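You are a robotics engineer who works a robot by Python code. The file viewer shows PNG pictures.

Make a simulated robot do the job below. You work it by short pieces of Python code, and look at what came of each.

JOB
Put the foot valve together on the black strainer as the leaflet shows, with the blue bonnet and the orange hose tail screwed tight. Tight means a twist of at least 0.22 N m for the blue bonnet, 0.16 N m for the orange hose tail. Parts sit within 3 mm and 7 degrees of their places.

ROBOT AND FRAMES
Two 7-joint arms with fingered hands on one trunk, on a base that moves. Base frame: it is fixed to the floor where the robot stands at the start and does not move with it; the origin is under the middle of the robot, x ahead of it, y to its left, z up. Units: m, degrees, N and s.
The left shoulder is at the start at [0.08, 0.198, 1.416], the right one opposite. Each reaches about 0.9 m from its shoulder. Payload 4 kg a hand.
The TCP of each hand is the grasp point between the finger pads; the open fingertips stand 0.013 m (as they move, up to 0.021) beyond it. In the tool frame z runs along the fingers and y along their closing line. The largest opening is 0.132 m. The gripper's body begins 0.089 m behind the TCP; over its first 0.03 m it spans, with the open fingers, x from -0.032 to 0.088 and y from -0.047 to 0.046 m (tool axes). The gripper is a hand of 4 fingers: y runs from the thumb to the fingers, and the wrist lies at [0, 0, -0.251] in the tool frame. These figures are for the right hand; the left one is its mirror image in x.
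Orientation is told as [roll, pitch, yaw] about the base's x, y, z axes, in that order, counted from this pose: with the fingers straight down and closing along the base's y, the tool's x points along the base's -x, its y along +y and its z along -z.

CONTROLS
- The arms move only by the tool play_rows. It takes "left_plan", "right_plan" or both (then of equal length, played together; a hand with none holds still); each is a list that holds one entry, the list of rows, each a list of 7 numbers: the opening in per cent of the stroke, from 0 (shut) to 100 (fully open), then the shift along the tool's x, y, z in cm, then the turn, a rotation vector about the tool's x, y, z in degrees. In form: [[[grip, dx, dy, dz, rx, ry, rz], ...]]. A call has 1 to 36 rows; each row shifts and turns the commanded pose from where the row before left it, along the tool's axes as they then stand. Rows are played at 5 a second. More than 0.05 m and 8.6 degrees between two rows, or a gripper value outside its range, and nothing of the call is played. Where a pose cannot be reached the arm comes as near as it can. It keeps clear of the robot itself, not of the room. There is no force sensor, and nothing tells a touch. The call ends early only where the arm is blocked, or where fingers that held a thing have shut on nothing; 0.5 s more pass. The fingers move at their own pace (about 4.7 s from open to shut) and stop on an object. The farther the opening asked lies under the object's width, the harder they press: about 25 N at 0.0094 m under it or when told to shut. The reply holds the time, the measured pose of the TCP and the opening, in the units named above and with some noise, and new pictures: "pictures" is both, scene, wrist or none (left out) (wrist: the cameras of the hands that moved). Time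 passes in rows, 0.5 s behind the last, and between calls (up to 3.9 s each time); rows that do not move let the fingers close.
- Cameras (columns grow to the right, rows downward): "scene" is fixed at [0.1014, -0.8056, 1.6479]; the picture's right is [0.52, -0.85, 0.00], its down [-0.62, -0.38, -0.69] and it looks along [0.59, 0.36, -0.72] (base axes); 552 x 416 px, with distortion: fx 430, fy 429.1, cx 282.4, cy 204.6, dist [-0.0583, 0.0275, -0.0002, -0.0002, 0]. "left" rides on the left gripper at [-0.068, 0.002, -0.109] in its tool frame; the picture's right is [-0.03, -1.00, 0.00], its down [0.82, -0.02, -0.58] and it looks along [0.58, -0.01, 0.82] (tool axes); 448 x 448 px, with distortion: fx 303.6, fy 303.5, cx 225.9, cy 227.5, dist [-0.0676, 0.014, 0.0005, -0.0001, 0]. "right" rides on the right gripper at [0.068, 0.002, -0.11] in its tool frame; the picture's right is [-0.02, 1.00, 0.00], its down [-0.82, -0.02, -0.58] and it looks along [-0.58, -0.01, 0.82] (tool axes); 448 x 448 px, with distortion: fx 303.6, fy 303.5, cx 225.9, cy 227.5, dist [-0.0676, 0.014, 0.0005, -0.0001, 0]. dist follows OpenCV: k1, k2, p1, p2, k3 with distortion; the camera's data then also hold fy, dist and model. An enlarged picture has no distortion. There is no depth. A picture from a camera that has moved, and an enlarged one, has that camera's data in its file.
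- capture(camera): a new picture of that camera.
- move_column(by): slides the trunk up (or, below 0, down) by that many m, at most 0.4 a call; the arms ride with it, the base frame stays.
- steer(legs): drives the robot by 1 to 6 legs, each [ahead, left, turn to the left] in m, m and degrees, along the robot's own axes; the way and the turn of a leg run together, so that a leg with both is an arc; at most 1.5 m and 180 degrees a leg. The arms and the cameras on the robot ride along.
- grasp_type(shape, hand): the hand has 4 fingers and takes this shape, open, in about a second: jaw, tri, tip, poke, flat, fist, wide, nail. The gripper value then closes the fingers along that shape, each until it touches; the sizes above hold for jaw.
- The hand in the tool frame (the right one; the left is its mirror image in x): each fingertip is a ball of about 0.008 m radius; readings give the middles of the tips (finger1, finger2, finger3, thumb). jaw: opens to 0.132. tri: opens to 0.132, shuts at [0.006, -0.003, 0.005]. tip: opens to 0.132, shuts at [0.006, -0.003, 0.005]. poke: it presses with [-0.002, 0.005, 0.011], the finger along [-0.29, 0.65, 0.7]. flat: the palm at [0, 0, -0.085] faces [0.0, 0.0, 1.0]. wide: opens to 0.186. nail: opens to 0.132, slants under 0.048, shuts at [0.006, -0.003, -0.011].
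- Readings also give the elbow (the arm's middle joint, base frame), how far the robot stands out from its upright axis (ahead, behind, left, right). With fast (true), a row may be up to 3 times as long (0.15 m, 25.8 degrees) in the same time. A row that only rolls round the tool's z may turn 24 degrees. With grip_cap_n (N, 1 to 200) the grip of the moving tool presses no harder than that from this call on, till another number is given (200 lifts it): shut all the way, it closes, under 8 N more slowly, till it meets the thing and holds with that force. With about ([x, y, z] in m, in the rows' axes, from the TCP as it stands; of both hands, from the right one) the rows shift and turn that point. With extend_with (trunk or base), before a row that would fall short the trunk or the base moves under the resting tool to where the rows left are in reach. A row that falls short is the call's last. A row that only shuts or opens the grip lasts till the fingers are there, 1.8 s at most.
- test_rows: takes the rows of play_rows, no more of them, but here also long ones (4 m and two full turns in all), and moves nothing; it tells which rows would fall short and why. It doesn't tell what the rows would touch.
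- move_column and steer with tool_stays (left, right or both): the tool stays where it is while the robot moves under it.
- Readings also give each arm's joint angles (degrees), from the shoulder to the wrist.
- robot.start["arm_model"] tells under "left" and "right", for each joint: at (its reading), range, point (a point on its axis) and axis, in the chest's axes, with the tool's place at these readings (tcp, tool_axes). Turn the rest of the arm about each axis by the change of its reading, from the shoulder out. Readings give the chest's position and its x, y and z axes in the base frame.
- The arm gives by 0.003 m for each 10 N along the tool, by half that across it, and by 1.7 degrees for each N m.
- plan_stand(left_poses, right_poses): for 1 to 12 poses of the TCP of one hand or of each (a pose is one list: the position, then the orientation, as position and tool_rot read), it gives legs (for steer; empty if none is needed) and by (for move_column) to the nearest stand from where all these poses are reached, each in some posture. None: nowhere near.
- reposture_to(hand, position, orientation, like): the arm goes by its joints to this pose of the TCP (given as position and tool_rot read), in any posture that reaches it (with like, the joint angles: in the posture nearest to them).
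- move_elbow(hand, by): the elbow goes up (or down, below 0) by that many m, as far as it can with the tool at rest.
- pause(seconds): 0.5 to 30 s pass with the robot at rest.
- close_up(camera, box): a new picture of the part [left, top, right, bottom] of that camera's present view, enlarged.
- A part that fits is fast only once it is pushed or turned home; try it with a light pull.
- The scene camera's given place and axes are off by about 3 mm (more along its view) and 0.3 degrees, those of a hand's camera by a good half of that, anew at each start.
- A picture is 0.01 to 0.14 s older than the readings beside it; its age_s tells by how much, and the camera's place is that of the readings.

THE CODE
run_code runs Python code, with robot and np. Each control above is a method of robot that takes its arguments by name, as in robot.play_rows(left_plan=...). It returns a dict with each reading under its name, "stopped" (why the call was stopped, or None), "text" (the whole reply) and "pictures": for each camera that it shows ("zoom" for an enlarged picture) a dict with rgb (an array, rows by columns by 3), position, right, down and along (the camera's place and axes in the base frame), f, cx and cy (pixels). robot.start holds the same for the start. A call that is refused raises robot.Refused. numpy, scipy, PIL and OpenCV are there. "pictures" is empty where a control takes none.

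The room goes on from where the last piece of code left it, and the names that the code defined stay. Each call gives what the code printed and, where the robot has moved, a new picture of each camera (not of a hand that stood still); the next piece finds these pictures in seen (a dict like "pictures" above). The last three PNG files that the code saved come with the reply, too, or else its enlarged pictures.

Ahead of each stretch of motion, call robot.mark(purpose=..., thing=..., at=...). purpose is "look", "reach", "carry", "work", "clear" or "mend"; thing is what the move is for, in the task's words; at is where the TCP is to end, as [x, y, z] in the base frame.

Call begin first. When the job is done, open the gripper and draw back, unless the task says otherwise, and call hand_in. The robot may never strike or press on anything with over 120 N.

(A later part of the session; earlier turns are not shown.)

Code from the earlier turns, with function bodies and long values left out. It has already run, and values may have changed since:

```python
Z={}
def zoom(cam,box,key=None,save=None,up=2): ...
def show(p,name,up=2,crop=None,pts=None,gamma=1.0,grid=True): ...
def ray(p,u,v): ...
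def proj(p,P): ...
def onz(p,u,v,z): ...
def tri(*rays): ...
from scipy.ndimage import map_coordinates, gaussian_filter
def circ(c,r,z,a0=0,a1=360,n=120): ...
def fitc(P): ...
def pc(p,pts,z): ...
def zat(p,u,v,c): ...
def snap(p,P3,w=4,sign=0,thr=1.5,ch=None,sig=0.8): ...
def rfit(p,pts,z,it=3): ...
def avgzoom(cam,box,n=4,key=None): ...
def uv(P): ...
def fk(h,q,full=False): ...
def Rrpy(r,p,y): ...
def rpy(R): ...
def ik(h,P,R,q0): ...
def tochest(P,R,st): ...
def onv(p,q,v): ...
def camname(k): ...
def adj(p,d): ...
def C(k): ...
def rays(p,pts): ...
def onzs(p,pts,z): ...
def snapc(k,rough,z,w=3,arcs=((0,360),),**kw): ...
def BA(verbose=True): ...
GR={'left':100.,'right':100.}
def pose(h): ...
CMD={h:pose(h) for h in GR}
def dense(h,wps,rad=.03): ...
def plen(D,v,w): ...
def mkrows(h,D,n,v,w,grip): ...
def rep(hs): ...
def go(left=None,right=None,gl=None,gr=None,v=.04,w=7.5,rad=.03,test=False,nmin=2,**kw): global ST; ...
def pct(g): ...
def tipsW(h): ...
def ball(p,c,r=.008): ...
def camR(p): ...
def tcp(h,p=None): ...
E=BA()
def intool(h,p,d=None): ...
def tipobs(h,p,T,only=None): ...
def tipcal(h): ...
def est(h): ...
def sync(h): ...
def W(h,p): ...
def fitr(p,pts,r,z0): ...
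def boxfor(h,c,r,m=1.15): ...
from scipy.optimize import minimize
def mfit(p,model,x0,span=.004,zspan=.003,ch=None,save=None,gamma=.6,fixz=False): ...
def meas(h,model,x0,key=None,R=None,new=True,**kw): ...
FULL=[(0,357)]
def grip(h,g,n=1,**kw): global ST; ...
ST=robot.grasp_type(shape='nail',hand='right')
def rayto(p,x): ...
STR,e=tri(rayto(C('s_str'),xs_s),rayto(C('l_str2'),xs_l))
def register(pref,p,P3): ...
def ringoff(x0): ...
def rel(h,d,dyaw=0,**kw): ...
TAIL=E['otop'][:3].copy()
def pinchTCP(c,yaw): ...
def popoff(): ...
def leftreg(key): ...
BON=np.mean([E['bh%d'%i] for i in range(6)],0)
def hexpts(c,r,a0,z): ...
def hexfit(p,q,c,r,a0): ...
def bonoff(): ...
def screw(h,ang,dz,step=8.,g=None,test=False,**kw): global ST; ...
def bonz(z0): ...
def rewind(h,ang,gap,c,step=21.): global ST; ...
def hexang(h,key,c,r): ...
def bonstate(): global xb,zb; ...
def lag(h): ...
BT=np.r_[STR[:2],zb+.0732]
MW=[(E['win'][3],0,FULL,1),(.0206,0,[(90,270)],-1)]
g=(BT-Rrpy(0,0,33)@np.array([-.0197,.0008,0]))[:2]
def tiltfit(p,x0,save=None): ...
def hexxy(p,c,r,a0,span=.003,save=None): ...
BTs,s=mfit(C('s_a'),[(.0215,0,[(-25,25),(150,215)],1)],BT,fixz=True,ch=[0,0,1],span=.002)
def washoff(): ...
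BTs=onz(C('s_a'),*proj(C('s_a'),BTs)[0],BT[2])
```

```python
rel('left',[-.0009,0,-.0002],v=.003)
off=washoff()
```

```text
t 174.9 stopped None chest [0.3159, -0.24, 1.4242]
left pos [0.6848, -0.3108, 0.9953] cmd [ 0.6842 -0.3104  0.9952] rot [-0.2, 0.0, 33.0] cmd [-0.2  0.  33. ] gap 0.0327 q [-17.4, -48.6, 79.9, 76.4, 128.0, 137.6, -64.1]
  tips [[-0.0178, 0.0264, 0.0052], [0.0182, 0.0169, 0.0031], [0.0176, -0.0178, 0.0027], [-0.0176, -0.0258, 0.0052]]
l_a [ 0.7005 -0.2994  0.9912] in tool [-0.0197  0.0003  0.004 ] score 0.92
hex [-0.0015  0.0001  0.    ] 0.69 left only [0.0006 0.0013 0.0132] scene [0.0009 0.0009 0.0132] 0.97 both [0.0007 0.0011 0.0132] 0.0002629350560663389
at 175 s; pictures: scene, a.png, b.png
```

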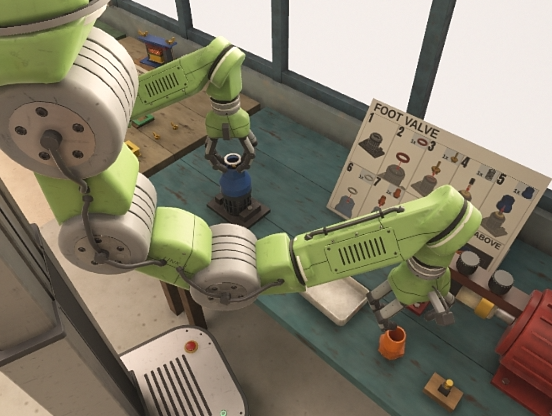

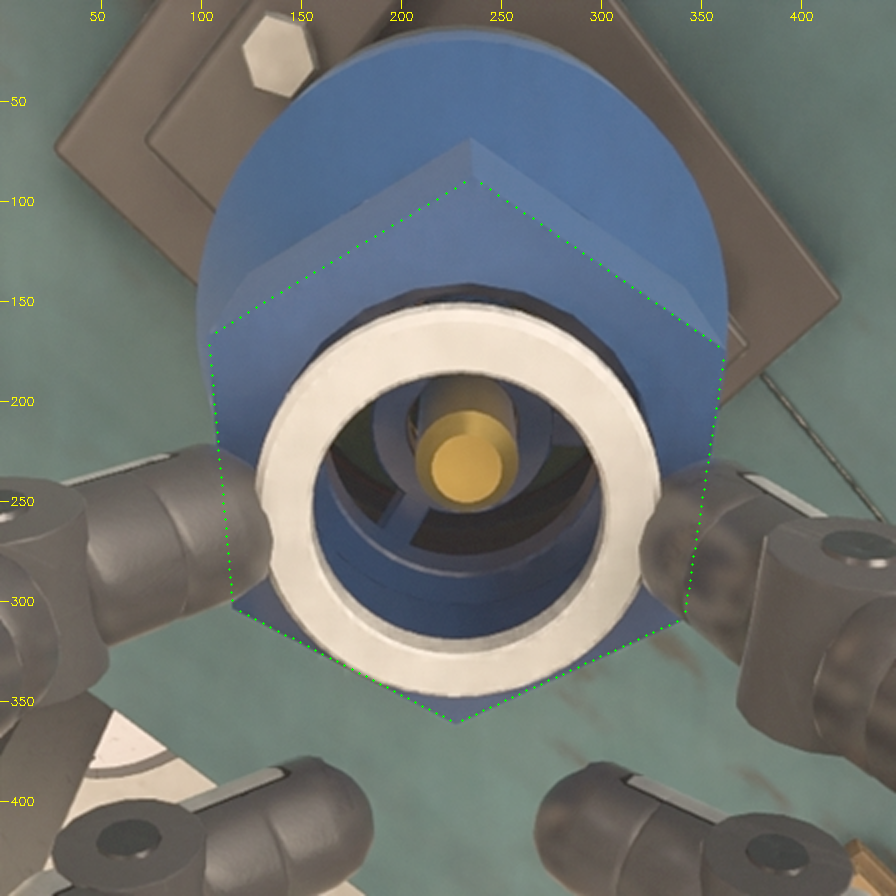

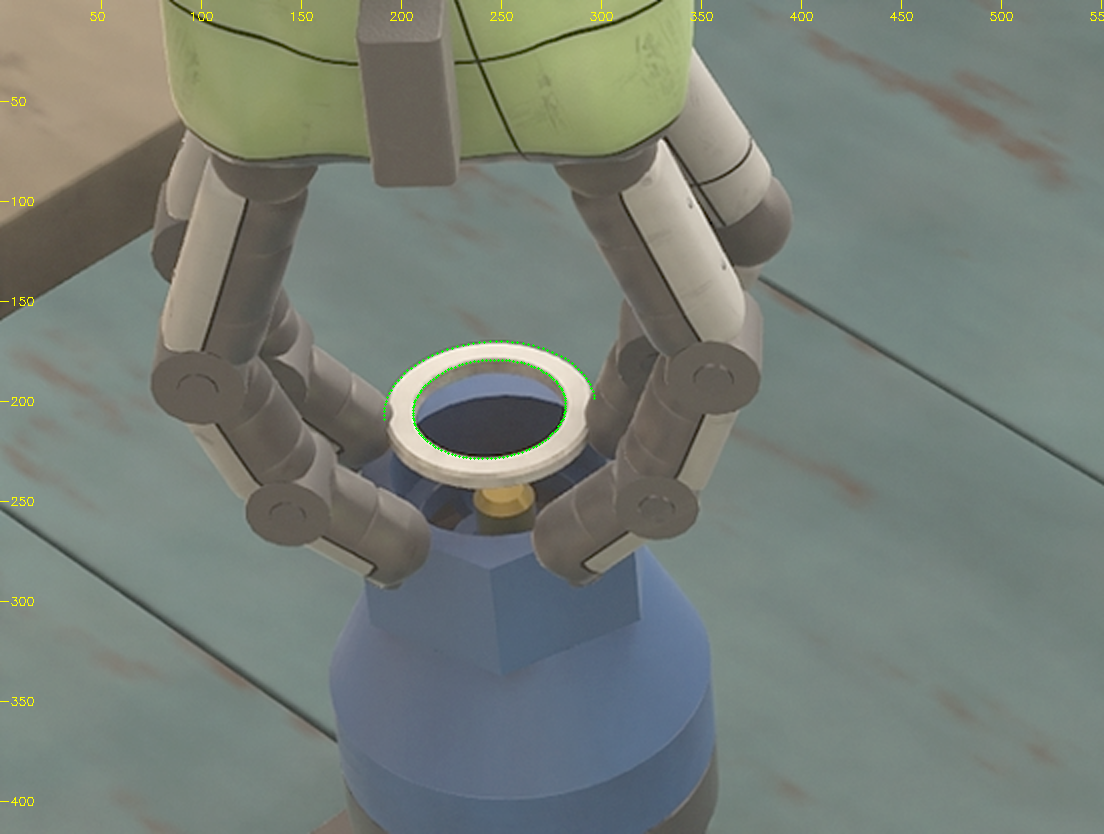

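```python
rel('left',[-.0007,-.0007,-.0012],v=.003)
off=washoff()
```

```text
t 176.1 stopped None chest [0.3159, -0.24, 1.4242]
left pos [0.6833, -0.3115, 0.9949] cmd [ 0.6835 -0.3111  0.994 ] rot [-0.2, 0.0, 33.0] cmd [-0.2  0.  33. ] gap 0.0332 q [-17.8, -48.4, 79.5, 76.6, 128.1, 137.4, -63.5]
  tips [[-0.0181, 0.0268, 0.0052], [0.0182, 0.0187, 0.0032], [0.018, -0.0186, 0.003], [-0.0176, -0.0258, 0.0052]]
l_a [ 0.6999 -0.3001  0.99  ] in tool [-0.0197  0.0003  0.004 ] score 0.92
hex [-0.0005  0.001   0.    ] 0.68 left only [-0.0011 -0.0003  0.012 ] scene [-0.0011 -0.0008  0.012 ] 0.97 both [-0.001  -0.0005  0.0118] 0.0001925176396004214
at 176 s; pictures: scene, a.png, b.png
```

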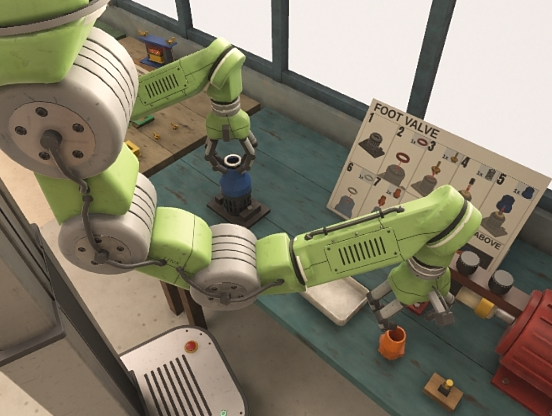

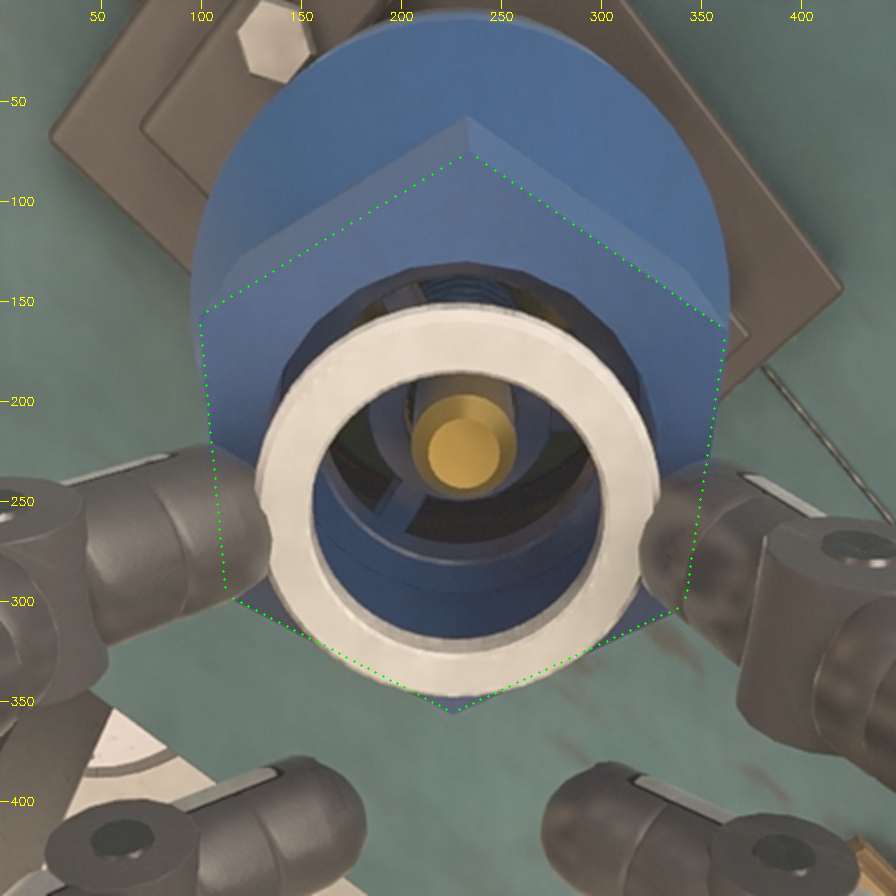

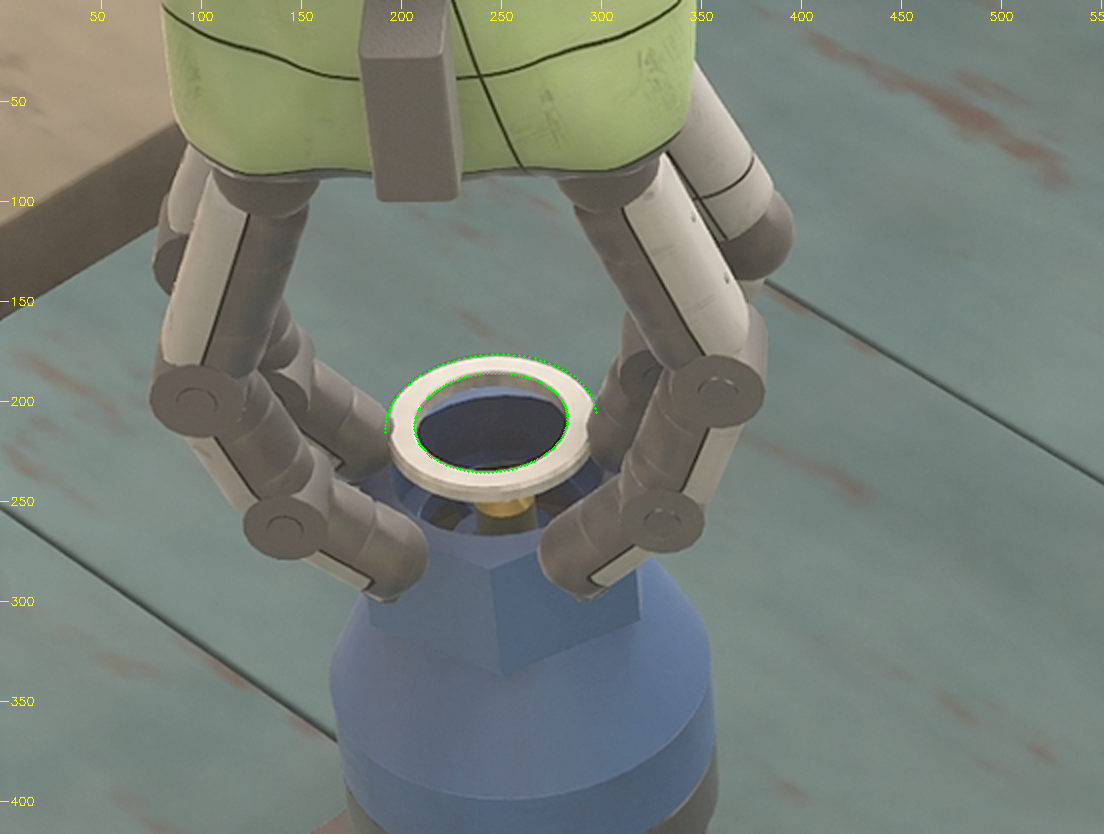

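```python
rel('left',[.0004,.0002,-.0008],v=.003)
off=washoff()
```

```text
t 176.9 stopped None chest [0.3159, -0.24, 1.4242]
left pos [0.6846, -0.3117, 0.9938] cmd [ 0.6839 -0.3109  0.9932] rot [-0.2, 0.0, 33.0] cmd [-0.2  0.  33. ] gap 0.033 q [-17.6, -48.3, 79.5, 76.4, 128.2, 137.3, -63.7]
  tips [[-0.0181, 0.0268, 0.0052], [0.0174, 0.0171, 0.0029], [0.0182, -0.0175, 0.003], [-0.0176, -0.0258, 0.0052]]
l_a [ 0.7002 -0.2999  0.9892] in tool [-0.0197  0.0003  0.004 ] score 0.93
hex [-0.001   0.0008  0.    ] 0.71 left only [-0.0002  0.0001  0.0112] scene [0.0004 0.0001 0.0112] 0.97 both [0.     0.     0.0115] 0.0002297268862487453
at 177 s; pictures: scene, a.png, b.png
```

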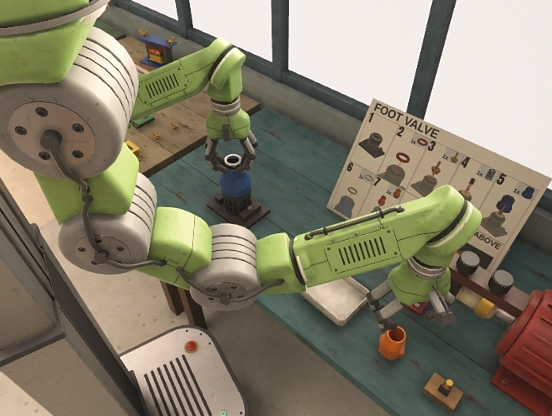

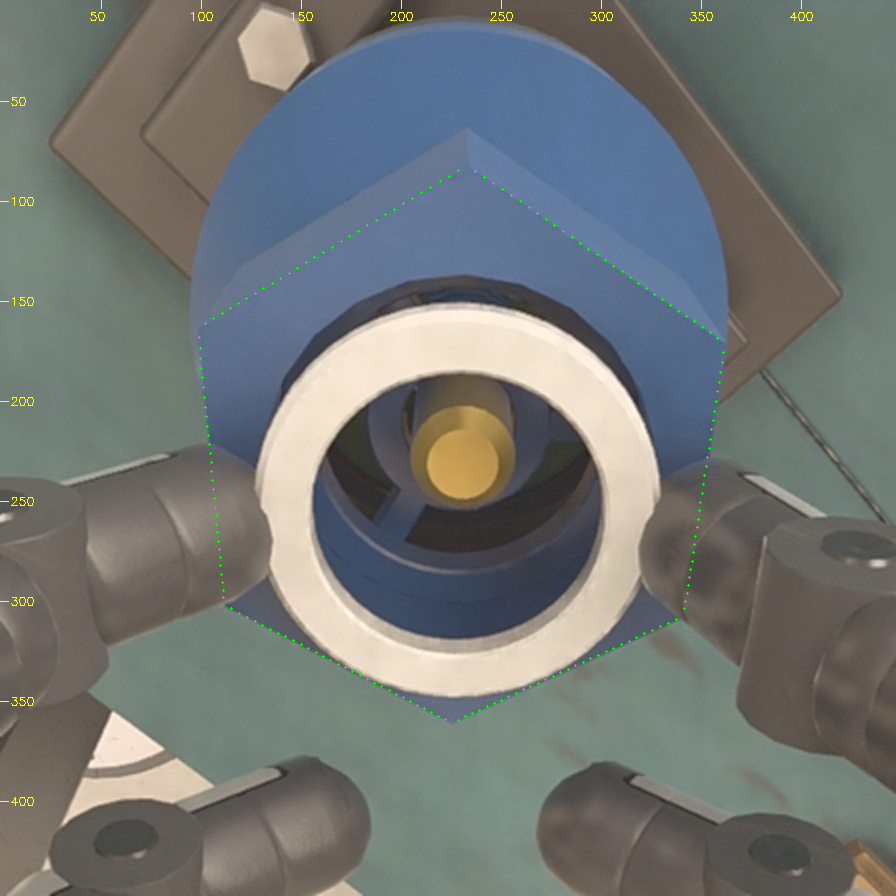

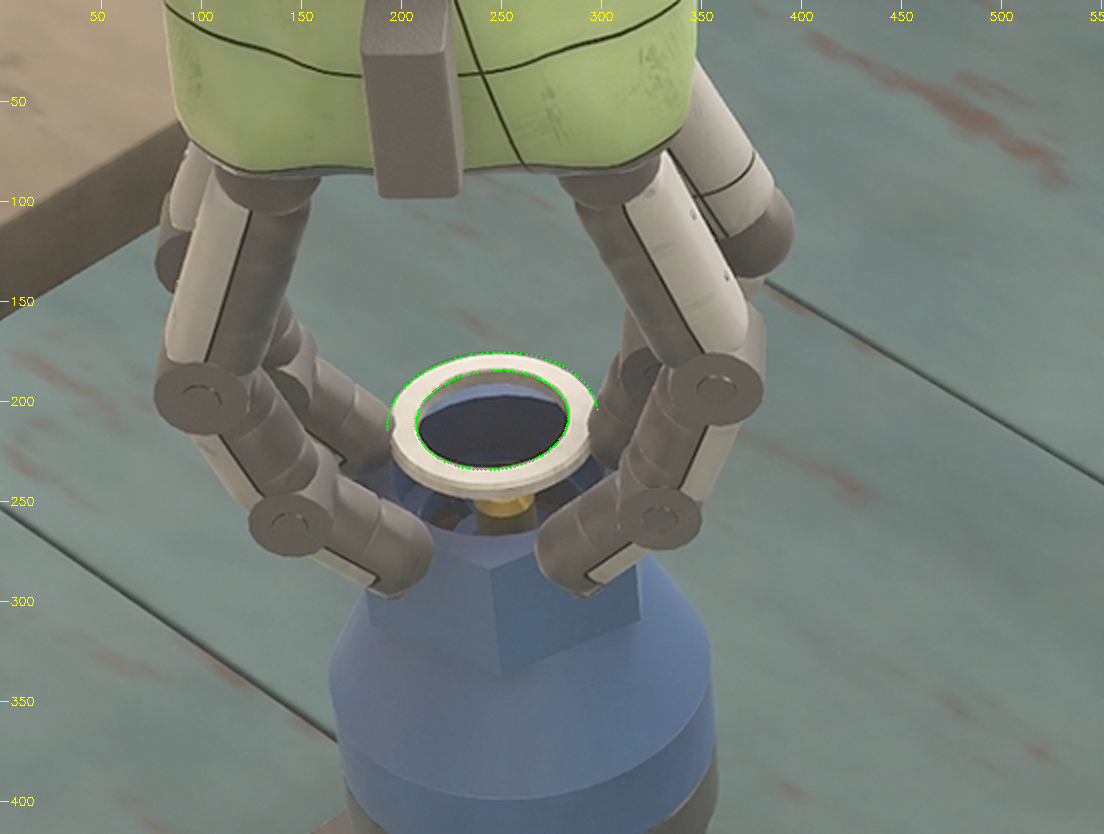

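```python
robot.mark(purpose='clear',thing='white washer',at=[.684,-.311,.994])
grip('left',pct(.054))
zoom('left',[150,70,300,220],'l_a'); show(Z['l_a'],'a.png',gamma=.7)
zoom('scene',[192,125,284,194],'s_a'); show(Z['s_a'],'b.png',up=4,crop=(130,110,370,340),gamma=.8)
```

```text
t 178.3 stopped None chest [0.3159, -0.24, 1.4242]
left pos [0.6847, -0.3119, 0.9937] cmd [ 0.6839 -0.3109  0.9932] rot [-0.2, 0.0, 33.0] cmd [-0.2  0.  33. ] gap 0.0526 q [-17.6, -48.2, 79.5, 76.4, 128.2, 137.3, -63.7]
  tips [[-0.0182, 0.035, 0.0059], [0.0172, 0.034, 0.0043], [0.0177, -0.0337, 0.005], [-0.018, -0.0359, 0.0061]]
at 178 s; pictures: scene, left, a.png, b.png
```

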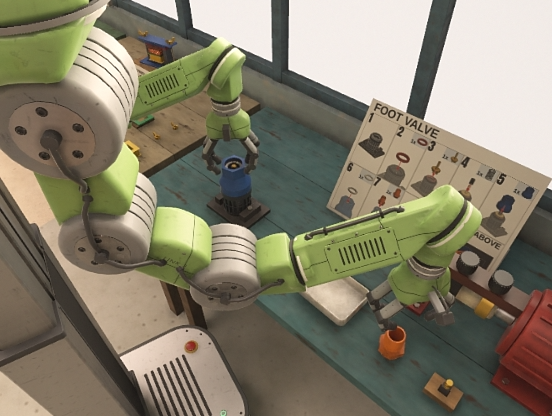

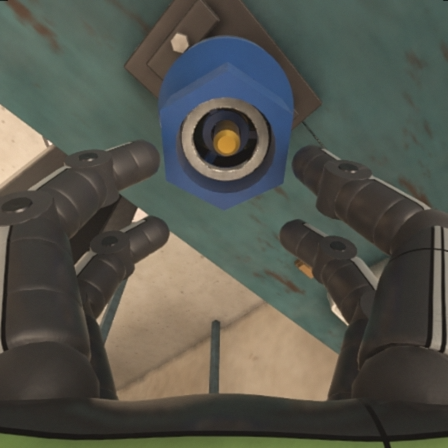

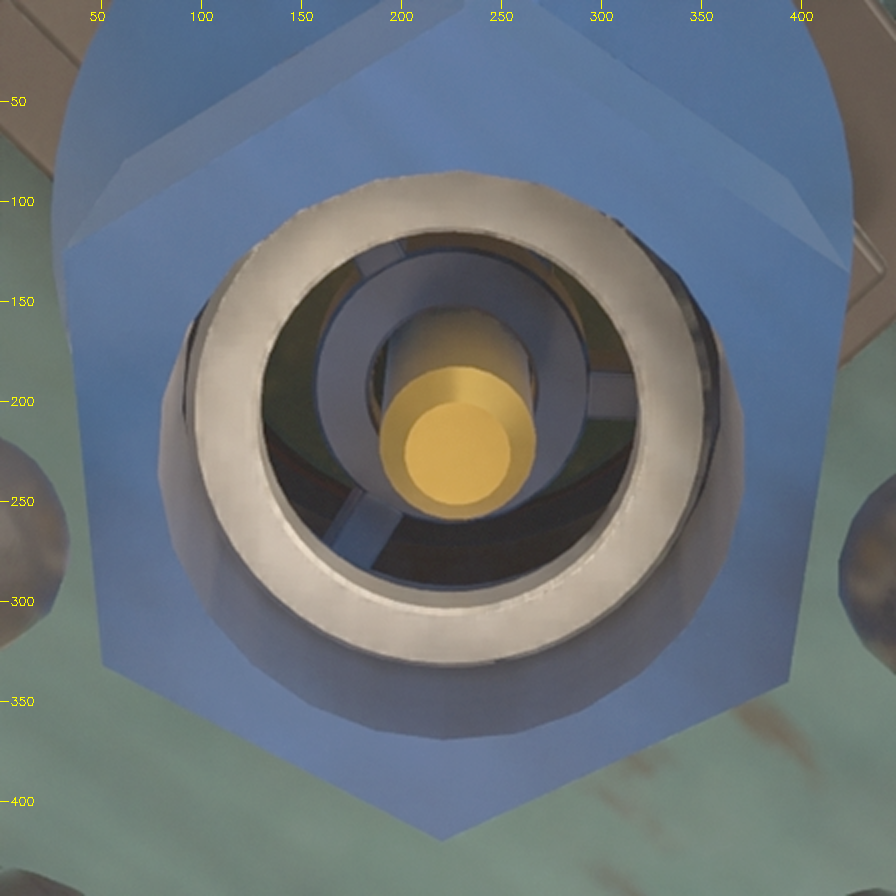

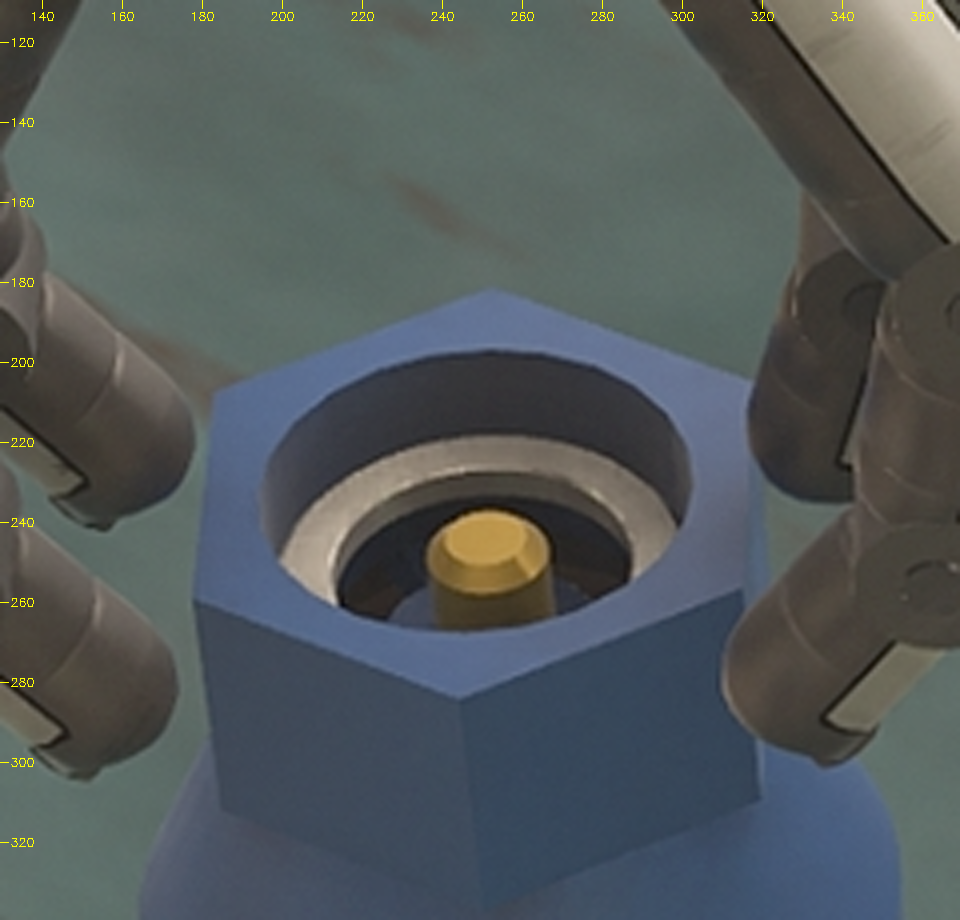

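```python
sync('left'); sync('right'); pl=W('left',Z['l_a'])
xm=meas('left',[(.0215,0,[(-50,50)],-1),(.0215,0,[(100,260)],0)],BT,key='l_a',new=False,ch=[1,0,0],fixz=True)
xw=meas('left',MW,BT-[0,0,.0115],key='l_a',new=False,ch=[1,0,0],zspan=.002); x2=tiltfit(pl,xw); print('washer top against mouth',x2-xm)
pb=C('l_bon2'); zs=np.linspace(.87,.89,201); print('ledge depth',BON[2]-zs[np.argmin([abs(np.linalg.norm(onz(pb,228,367,z)[:2]-BON[:2])-.0215) for z in zs])],'(mouth check',np.linalg.norm(onz(pb,235,406,BON[2])[:2]-BON[:2]),')')
print('scene depth',zat(C('s_a'),251,218,STR[:2]+.0208*np.array([.766,.643]))[0]-BT[2])
Z['s_mouth']=Z['s_a']; P=CMD['left'][0]
args=dict(left=[[P[0]+.004,P[1]+.004,1.04,33],[.94,-.08,1.115,43]],right=[[*TAIL[:2],.912,46]],gl=pct(.08),gr=pct(.042),v=.028,rad=.03)
go(**args,test=True)
```

```text
l_a [ 0.7004 -0.3012  0.978 ] in tool [-0.0194  0.0003  0.0158] score 0.44
l_a [ 0.7001 -0.3012  0.9642] in tool [-0.0192  0.0005  0.0295] score 0.78
centre [ 0.7003 -0.301   0.9655] tool [-0.0195  0.0005  0.0282] normal in tool (deg) [ 4.216  -0.1082] 0.24690240734127097
washer top against mouth [-0.      0.0002 -0.0125]
ledge depth 0.014242792539581273 (mouth check 0.021518249493816203 )
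scene depth -0.010725168107420191
17 left hand would fall short: row 8 (row 8: the arm would meet the robot's body; short by 0.006 m and 0.0 degrees; another posture of the arm reaches the last pose; with extend_with the robot looks for a place from which the rows are in reach)
left fingertips at the last pose, as now bent (base frame): [[0.929, -0.04, 1.108], [0.903, -0.066, 1.109], [0.95, -0.115, 1.109], [0.977, -0.091, 1.108]]
right fingertips at the last pose, as now bent (base frame): [[0.503, -0.776, 0.922], [0.528, -0.75, 0.921], [0.577, -0.798, 0.922], [0.551, -0.823, 0.922]]
at 178 s; pictures: scene
```

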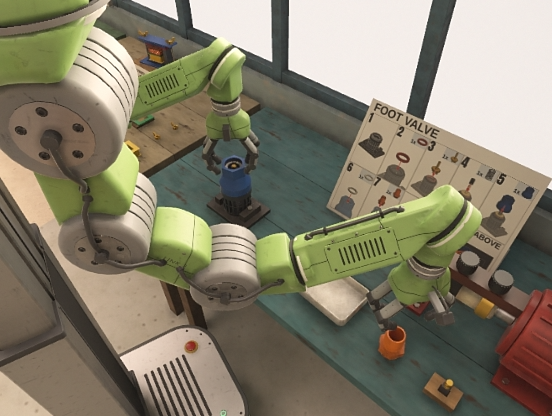

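```python
zs=np.linspace(.955,.98,251)
for q,r in [((225,331),.0208),((225,331),.0214),((97,200),.021),((352,205),.0203)]:
    print(q,r,zs[np.argmin([abs(np.linalg.norm(onz(pl,*q,z)[:2]-xm[:2])-r) for z in zs])]-BT[2])
print('mouth far',np.linalg.norm(onz(pl,225,369,BT[2])[:2]-xm[:2]),'near',np.linalg.norm(onz(pl,227,84.5,BT[2])[:2]-xm[:2]))
args=dict(left=[[P[0]+.004,P[1]+.004,1.022,33],[.86,-.15,1.03,40],[.95,-.07,1.105,43]],right=[[*TAIL[:2],.912,46]],gl=pct(.08),gr=pct(.042),v=.028,rad=.06)
go(**args,test=True)
```

```text
(225, 331) 0.0208 -0.012255313255350675
(225, 331) 0.0214 -0.013455313255350765
(97, 200) 0.021 -0.017855313255350724
(352, 205) 0.0203 -0.01385531325535072
mouth far 0.02147766100323269 near 0.02160776807670509
17 every row is in reach
left fingertips at the last pose, as now bent (base frame): [[0.939, -0.03, 1.098], [0.913, -0.056, 1.099], [0.96, -0.105, 1.099], [0.987, -0.081, 1.098]]
right fingertips at the last pose, as now bent (base frame): [[0.503, -0.776, 0.922], [0.528, -0.75, 0.921], [0.577, -0.798, 0.922], [0.551, -0.823, 0.922]]
at 178 s; pictures: scene
```

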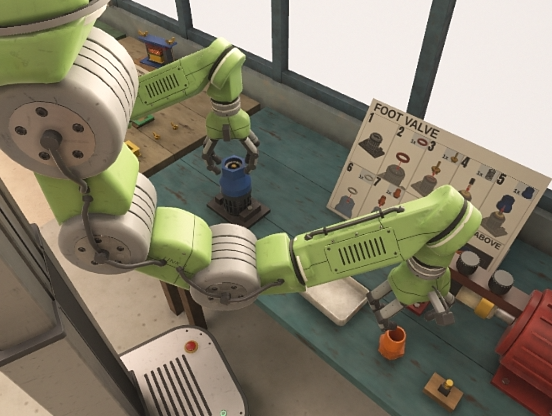

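```python
robot.mark(purpose='reach',thing='orange hose tail',at=[float(TAIL[0]),float(TAIL[1]),.873])
ST=robot.grasp_type(shape='jaw',hand='right'); GR['right']=100
go(**args); print(est('right')[0]); sync('right'); sync('left')
MT=[(E['otop'][3],0,FULL,1)]
xt=meas('right',MT,TAIL,ch=[1,0,0],R=.04,save='a.png')
```

```text
t 183.5 stopped None chest [0.3165, -0.2388, 1.4193]
left pos [0.9492, -0.0672, 1.104] cmd [ 0.95  -0.07   1.105] rot [0.2, 0.3, 43.1] cmd [ 0.  0. 43.] gap 0.079 q [31.8, 2.7, 81.5, 29.0, 118.2, 150.1, -112.9]
  tips [[-0.0186, 0.047, 0.0061], [0.018, 0.0481, 0.0055], [0.0181, -0.0476, 0.0046], [-0.0176, -0.048, 0.005]]
right pos [0.5393, -0.7863, 0.9114] cmd [ 0.5421 -0.7885  0.912 ] rot [0.0, 0.1, 46.0] cmd [ 0.  0. 46.] gap 0.0413 q [26.3, -3.0, 34.7, 72.2, 47.2, -130.3, -142.8]
  tips [[0.0181, 0.0289, 0.0053], [-0.018, 0.0291, 0.0053], [-0.0176, -0.0282, 0.0047], [0.0186, -0.0288, 0.0061]]
[ 0.5392 -0.787   0.9123]
r_t [ 0.544  -0.7876  0.8856] in tool [-0.003  -0.0038  0.0267] score 0.92
at 184 s; pictures: scene, right, left, a.png
```

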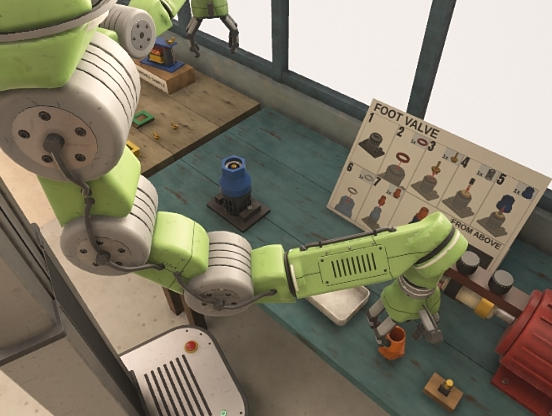

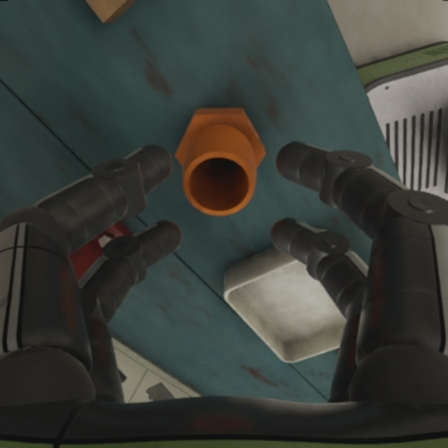

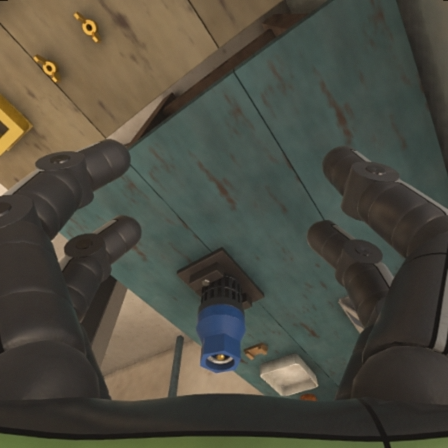

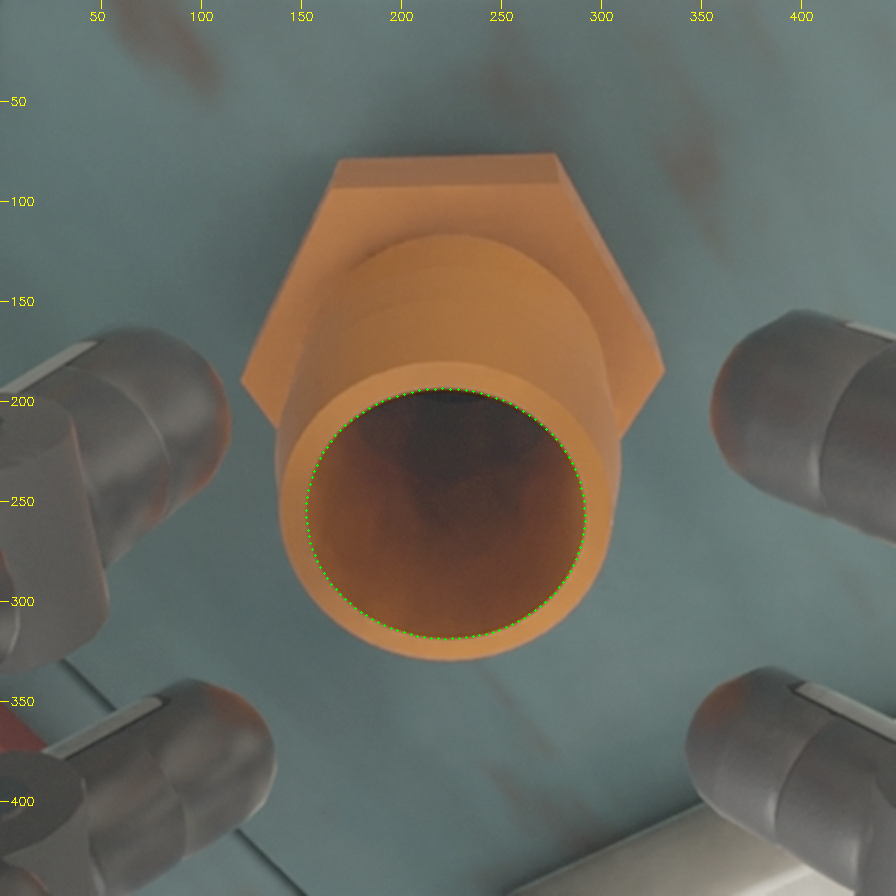

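```python
zoom('left',[175,305,270,400],'l_mouth'); zoom('scene',[192,125,284,194],'s_mouth'); show(Z['l_mouth'],'b.png',gamma=.7)
go(right=[[xt[0]-.0007,xt[1],.895,46],[xt[0]-.0007,xt[1],xt[2]-.013,46]],gr=pct(.036),v=.012,rad=.008); print(est('right')[0])
xt=meas('right',MT,xt,ch=[1,0,0],R=.04,save='a.png')
```

```text
t 185.0 stopped None chest [0.3167, -0.2388, 1.4193]
right pos [0.5431, -0.789, 0.8745] cmd [ 0.5433 -0.7876  0.8726] rot [0.1, 0.1, 46.0] cmd [ 0.  0. 46.] gap 0.0346 q [26.0, 0.1, 28.4, 69.3, 41.3, -120.7, -148.4]
  tips [[0.0184, 0.0257, 0.0048], [-0.0181, 0.0263, 0.0064], [-0.0177, -0.0265, 0.0056], [0.0191, -0.0267, 0.0061]]
[ 0.5435 -0.7892  0.8737]
r_t [ 0.5436 -0.7864  0.885 ] in tool [-0.0011  0.0007 -0.0123] score 0.96
at 185 s; pictures: scene, right, b.png, a.png
```

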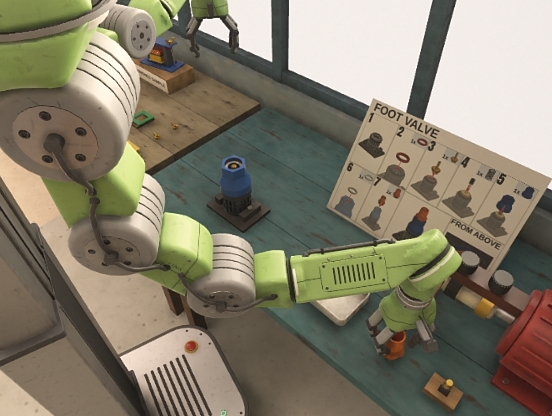

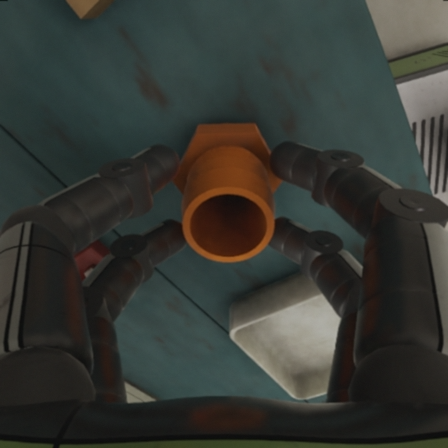

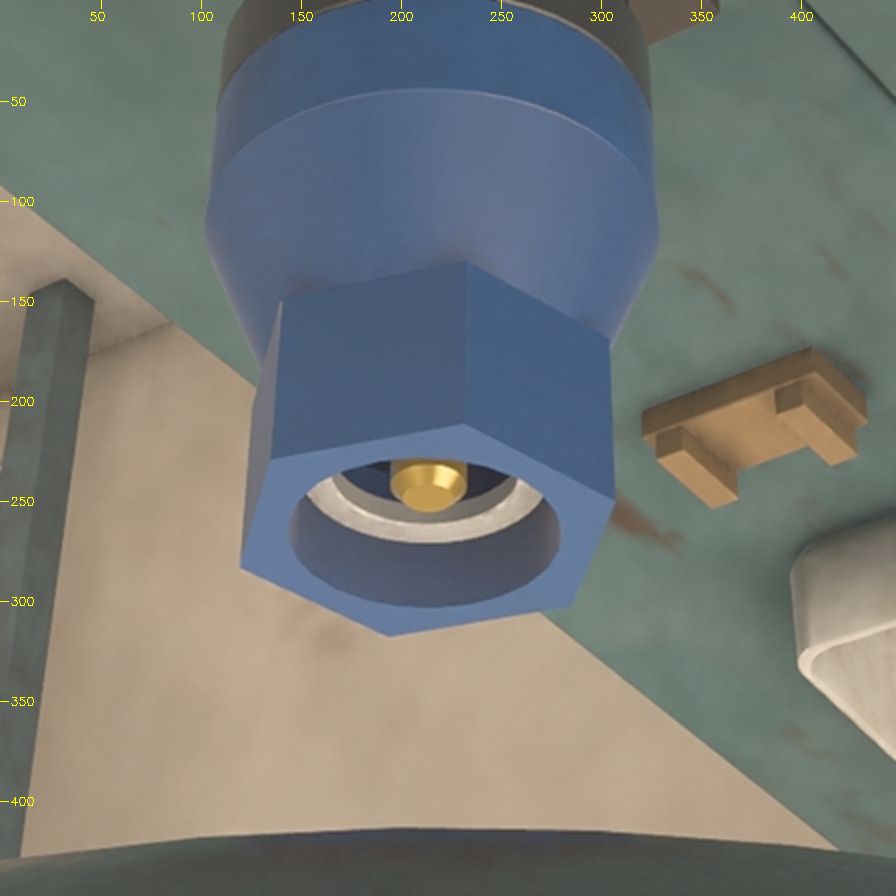

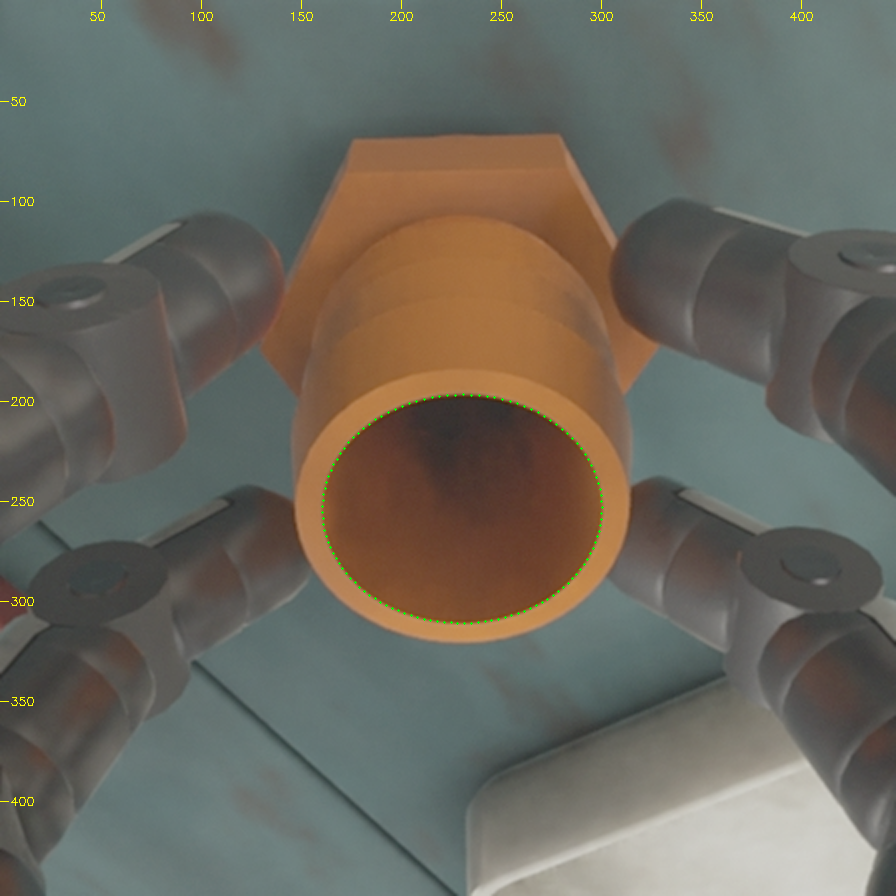

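```python
rel('right',[.0002,.0004,0],g=0,nmin=5,grip_cap_n=10)
xt=meas('right',MT,xt,ch=[1,0,0],R=.04,save='a.png')
robot.mark(purpose='carry',thing='orange hose tail',at=[float(STR[0]),float(STR[1]),1.03])
rel('right',[0,0,.022],v=.008)
xt=meas('right',MT,xt+[0,0,.022],ch=[1,0,0],R=.04,save='b.png')
xh,s=hexxy(W('right',Z['r_t']),xt-[0,0,.041],.0279,rpy(CMD['right'][1])[2]+90,save='c.png'); print('hex against top',CMD['right'][1].T@(xh-xt),s)
sync('right'); P=CMD['right'][0]
for y in (100,120):
    go(right=[[P[0]+.005,P[1]+.015,.99,52],[.655,-.45,1.055,y-15],[*STR[:2],1.055,y],[*STR[:2],1.042,y]],v=.022,w=5,rad=.05,test=True)
```

```text
t 187.0 stopped None chest [0.3168, -0.2388, 1.4193]
right pos [0.5439, -0.788, 0.8738] cmd [ 0.5435 -0.7872  0.8726] rot [0.0, 0.1, 46.0] cmd [ 0.  0. 46.] gap 0.0166 q [25.9, -0.1, 28.5, 69.4, 41.3, -120.6, -148.3]
  tips [[0.0182, 0.0154, 0.0051], [-0.0188, 0.0155, 0.0048], [-0.0186, -0.0163, 0.005], [0.0194, -0.0151, 0.0046]]
r_t [ 0.5444 -0.7869  0.8859] in tool [-0.0009 -0.0004 -0.0133] score 0.96
t 188.5 stopped None chest [0.3167, -0.2388, 1.4193]
right pos [0.5428, -0.7881, 0.8945] cmd [ 0.5435 -0.7872  0.8946] rot [-0.2, 0.1, 46.0] cmd [ 0.  0. 46.] gap 0.0166 q [25.8, -1.7, 31.9, 70.8, 44.2, -125.6, -145.3]
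  tips [[0.0182, 0.0154, 0.0051], [-0.0188, 0.0155, 0.0048], [-0.0186, -0.0163, 0.005], [0.0194, -0.0151, 0.0046]]
r_t [ 0.5444 -0.7869  0.9079] in tool [-0.0008 -0.0004 -0.0133] score 0.95
hex against top [0.0036 0.0024 0.041 ] 0.431804120897132
30 every row is in reach
right fingertips at the last pose, as now bent (base frame): [[0.691, -0.321, 1.038], [0.685, -0.286, 1.038], [0.717, -0.28, 1.038], [0.722, -0.317, 1.038]]
30 every row is in reach
right fingertips at the last pose, as now bent (base frame): [[0.699, -0.324, 1.038], [0.681, -0.293, 1.038], [0.709, -0.277, 1.038], [0.726, -0.309, 1.038]]
at 189 s; pictures: scene, right, a.png, b.png, c.png
```

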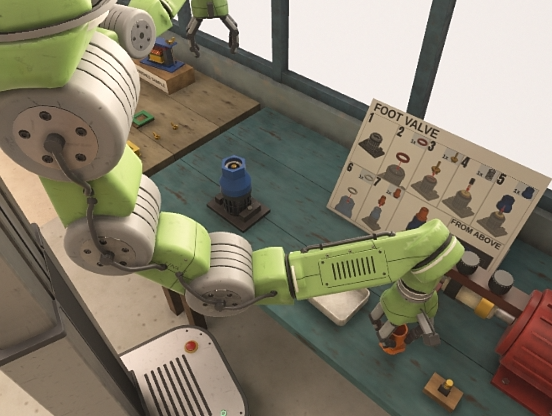

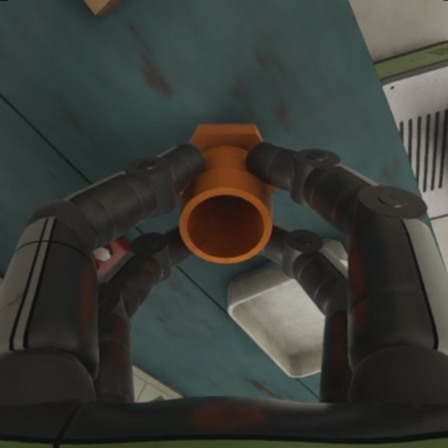

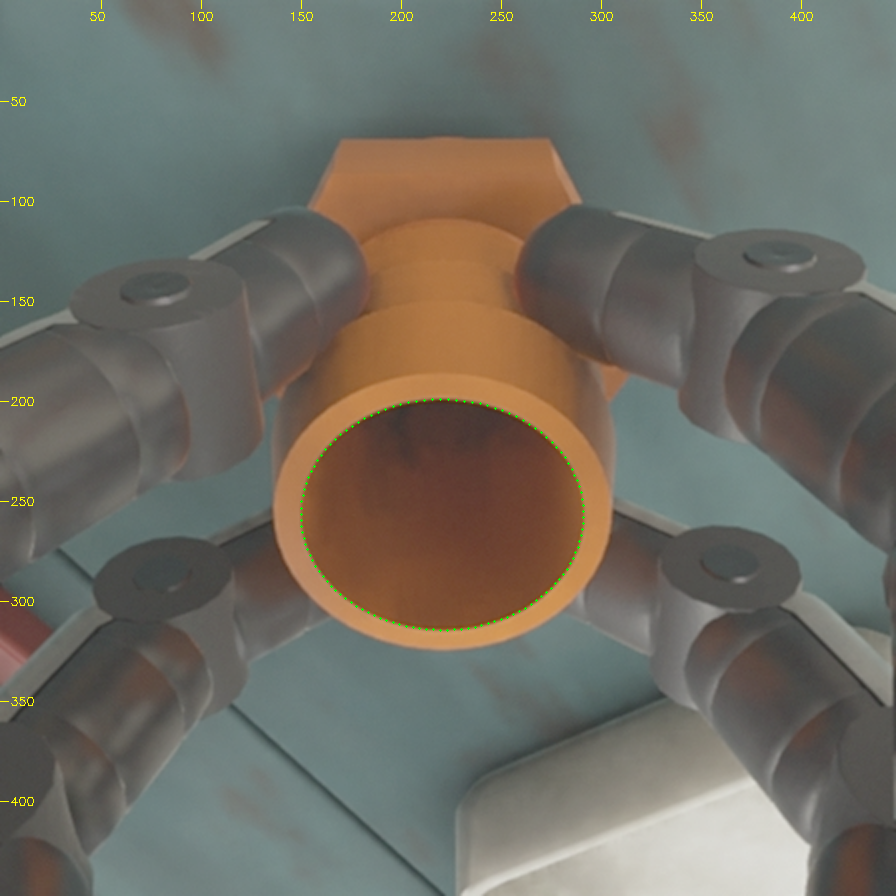

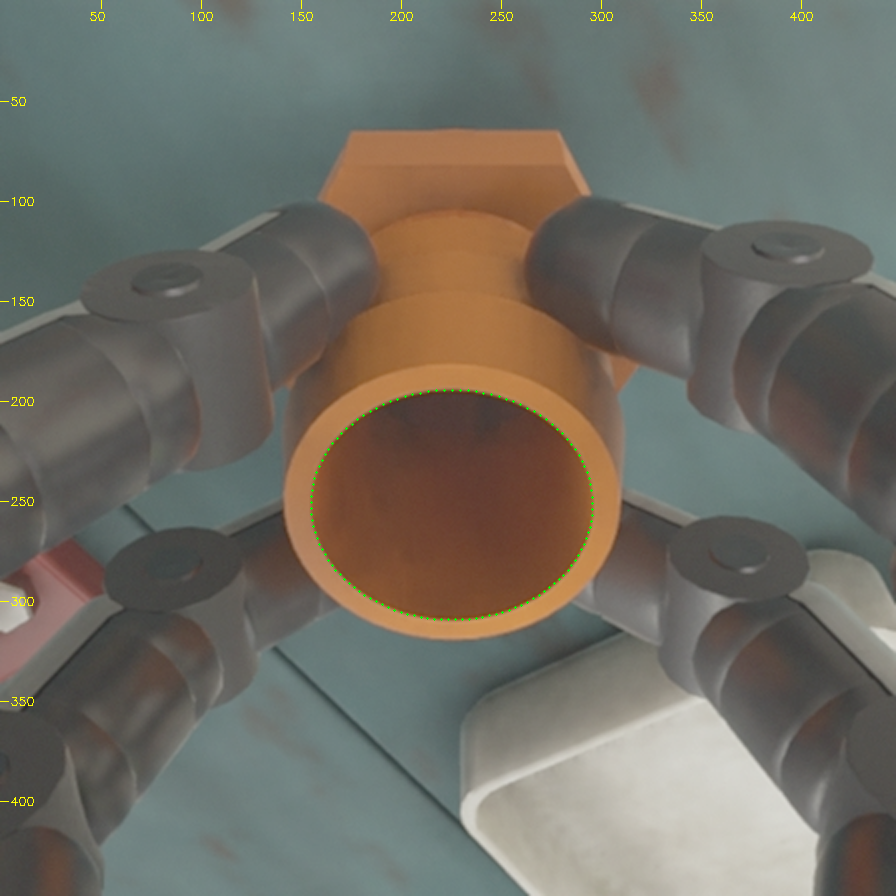

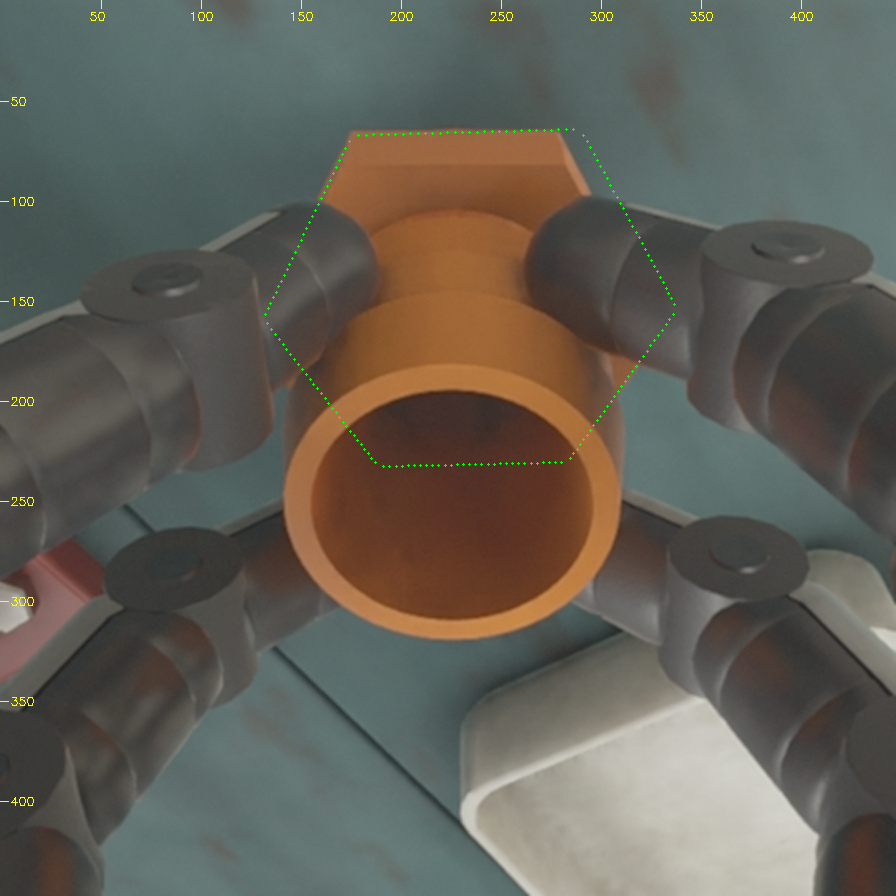

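```python
y=125; g=(STR-Rrpy(0,0,y)@np.array([-.0008,-.0004,0]))[:2]
go(right=[[P[0]+.005,P[1]+.015,.99,52],[.655,-.45,1.055,y-15],[*g,1.055,y],[*g,1.042,y]],v=.021,w=5,rad=.05)
if not ST['stopped']:
    print(est('right')[0],rpy(est('right')[1])); sync('right')
    xt=meas('right',MT,CMD['right'][0]+[0,0,.0133],ch=[1,0,0],R=.04,key='r_a')
    zoom('right',[130,30,320,200],'r_b'); show(Z['r_b'],'a.png',gamma=.7)
    zoom('left',[175,310,270,405],'l_a'); show(Z['l_a'],'b.png',gamma=.7)
    zoom('scene',[192,115,284,184],'s_a'); show(Z['s_a'],'c.png',gamma=.7)
```

```text
t 195.1 stopped None chest [0.3177, -0.2378, 1.424]
right pos [0.7029, -0.3017, 1.0428] cmd [ 0.7016 -0.3017  1.042 ] rot [0.2, -0.2, 124.9] cmd [  0.   0. 125.] gap 0.0162 q [-47.6, -7.0, 65.7, 55.8, 64.2, -152.6, -130.8]
  tips [[0.0189, 0.0168, 0.0056], [-0.0182, 0.0165, 0.0043], [-0.0186, -0.0163, 0.005], [0.0194, -0.0151, 0.0046]]
[ 0.7031 -0.3012  1.0421] [  0.1495  -0.2028 124.8814]
r_a [ 0.7027 -0.3007  1.0555] in tool [-0.0007  0.     -0.0134] score 0.92
at 195 s; pictures: scene, right, a.png, b.png, c.png
```

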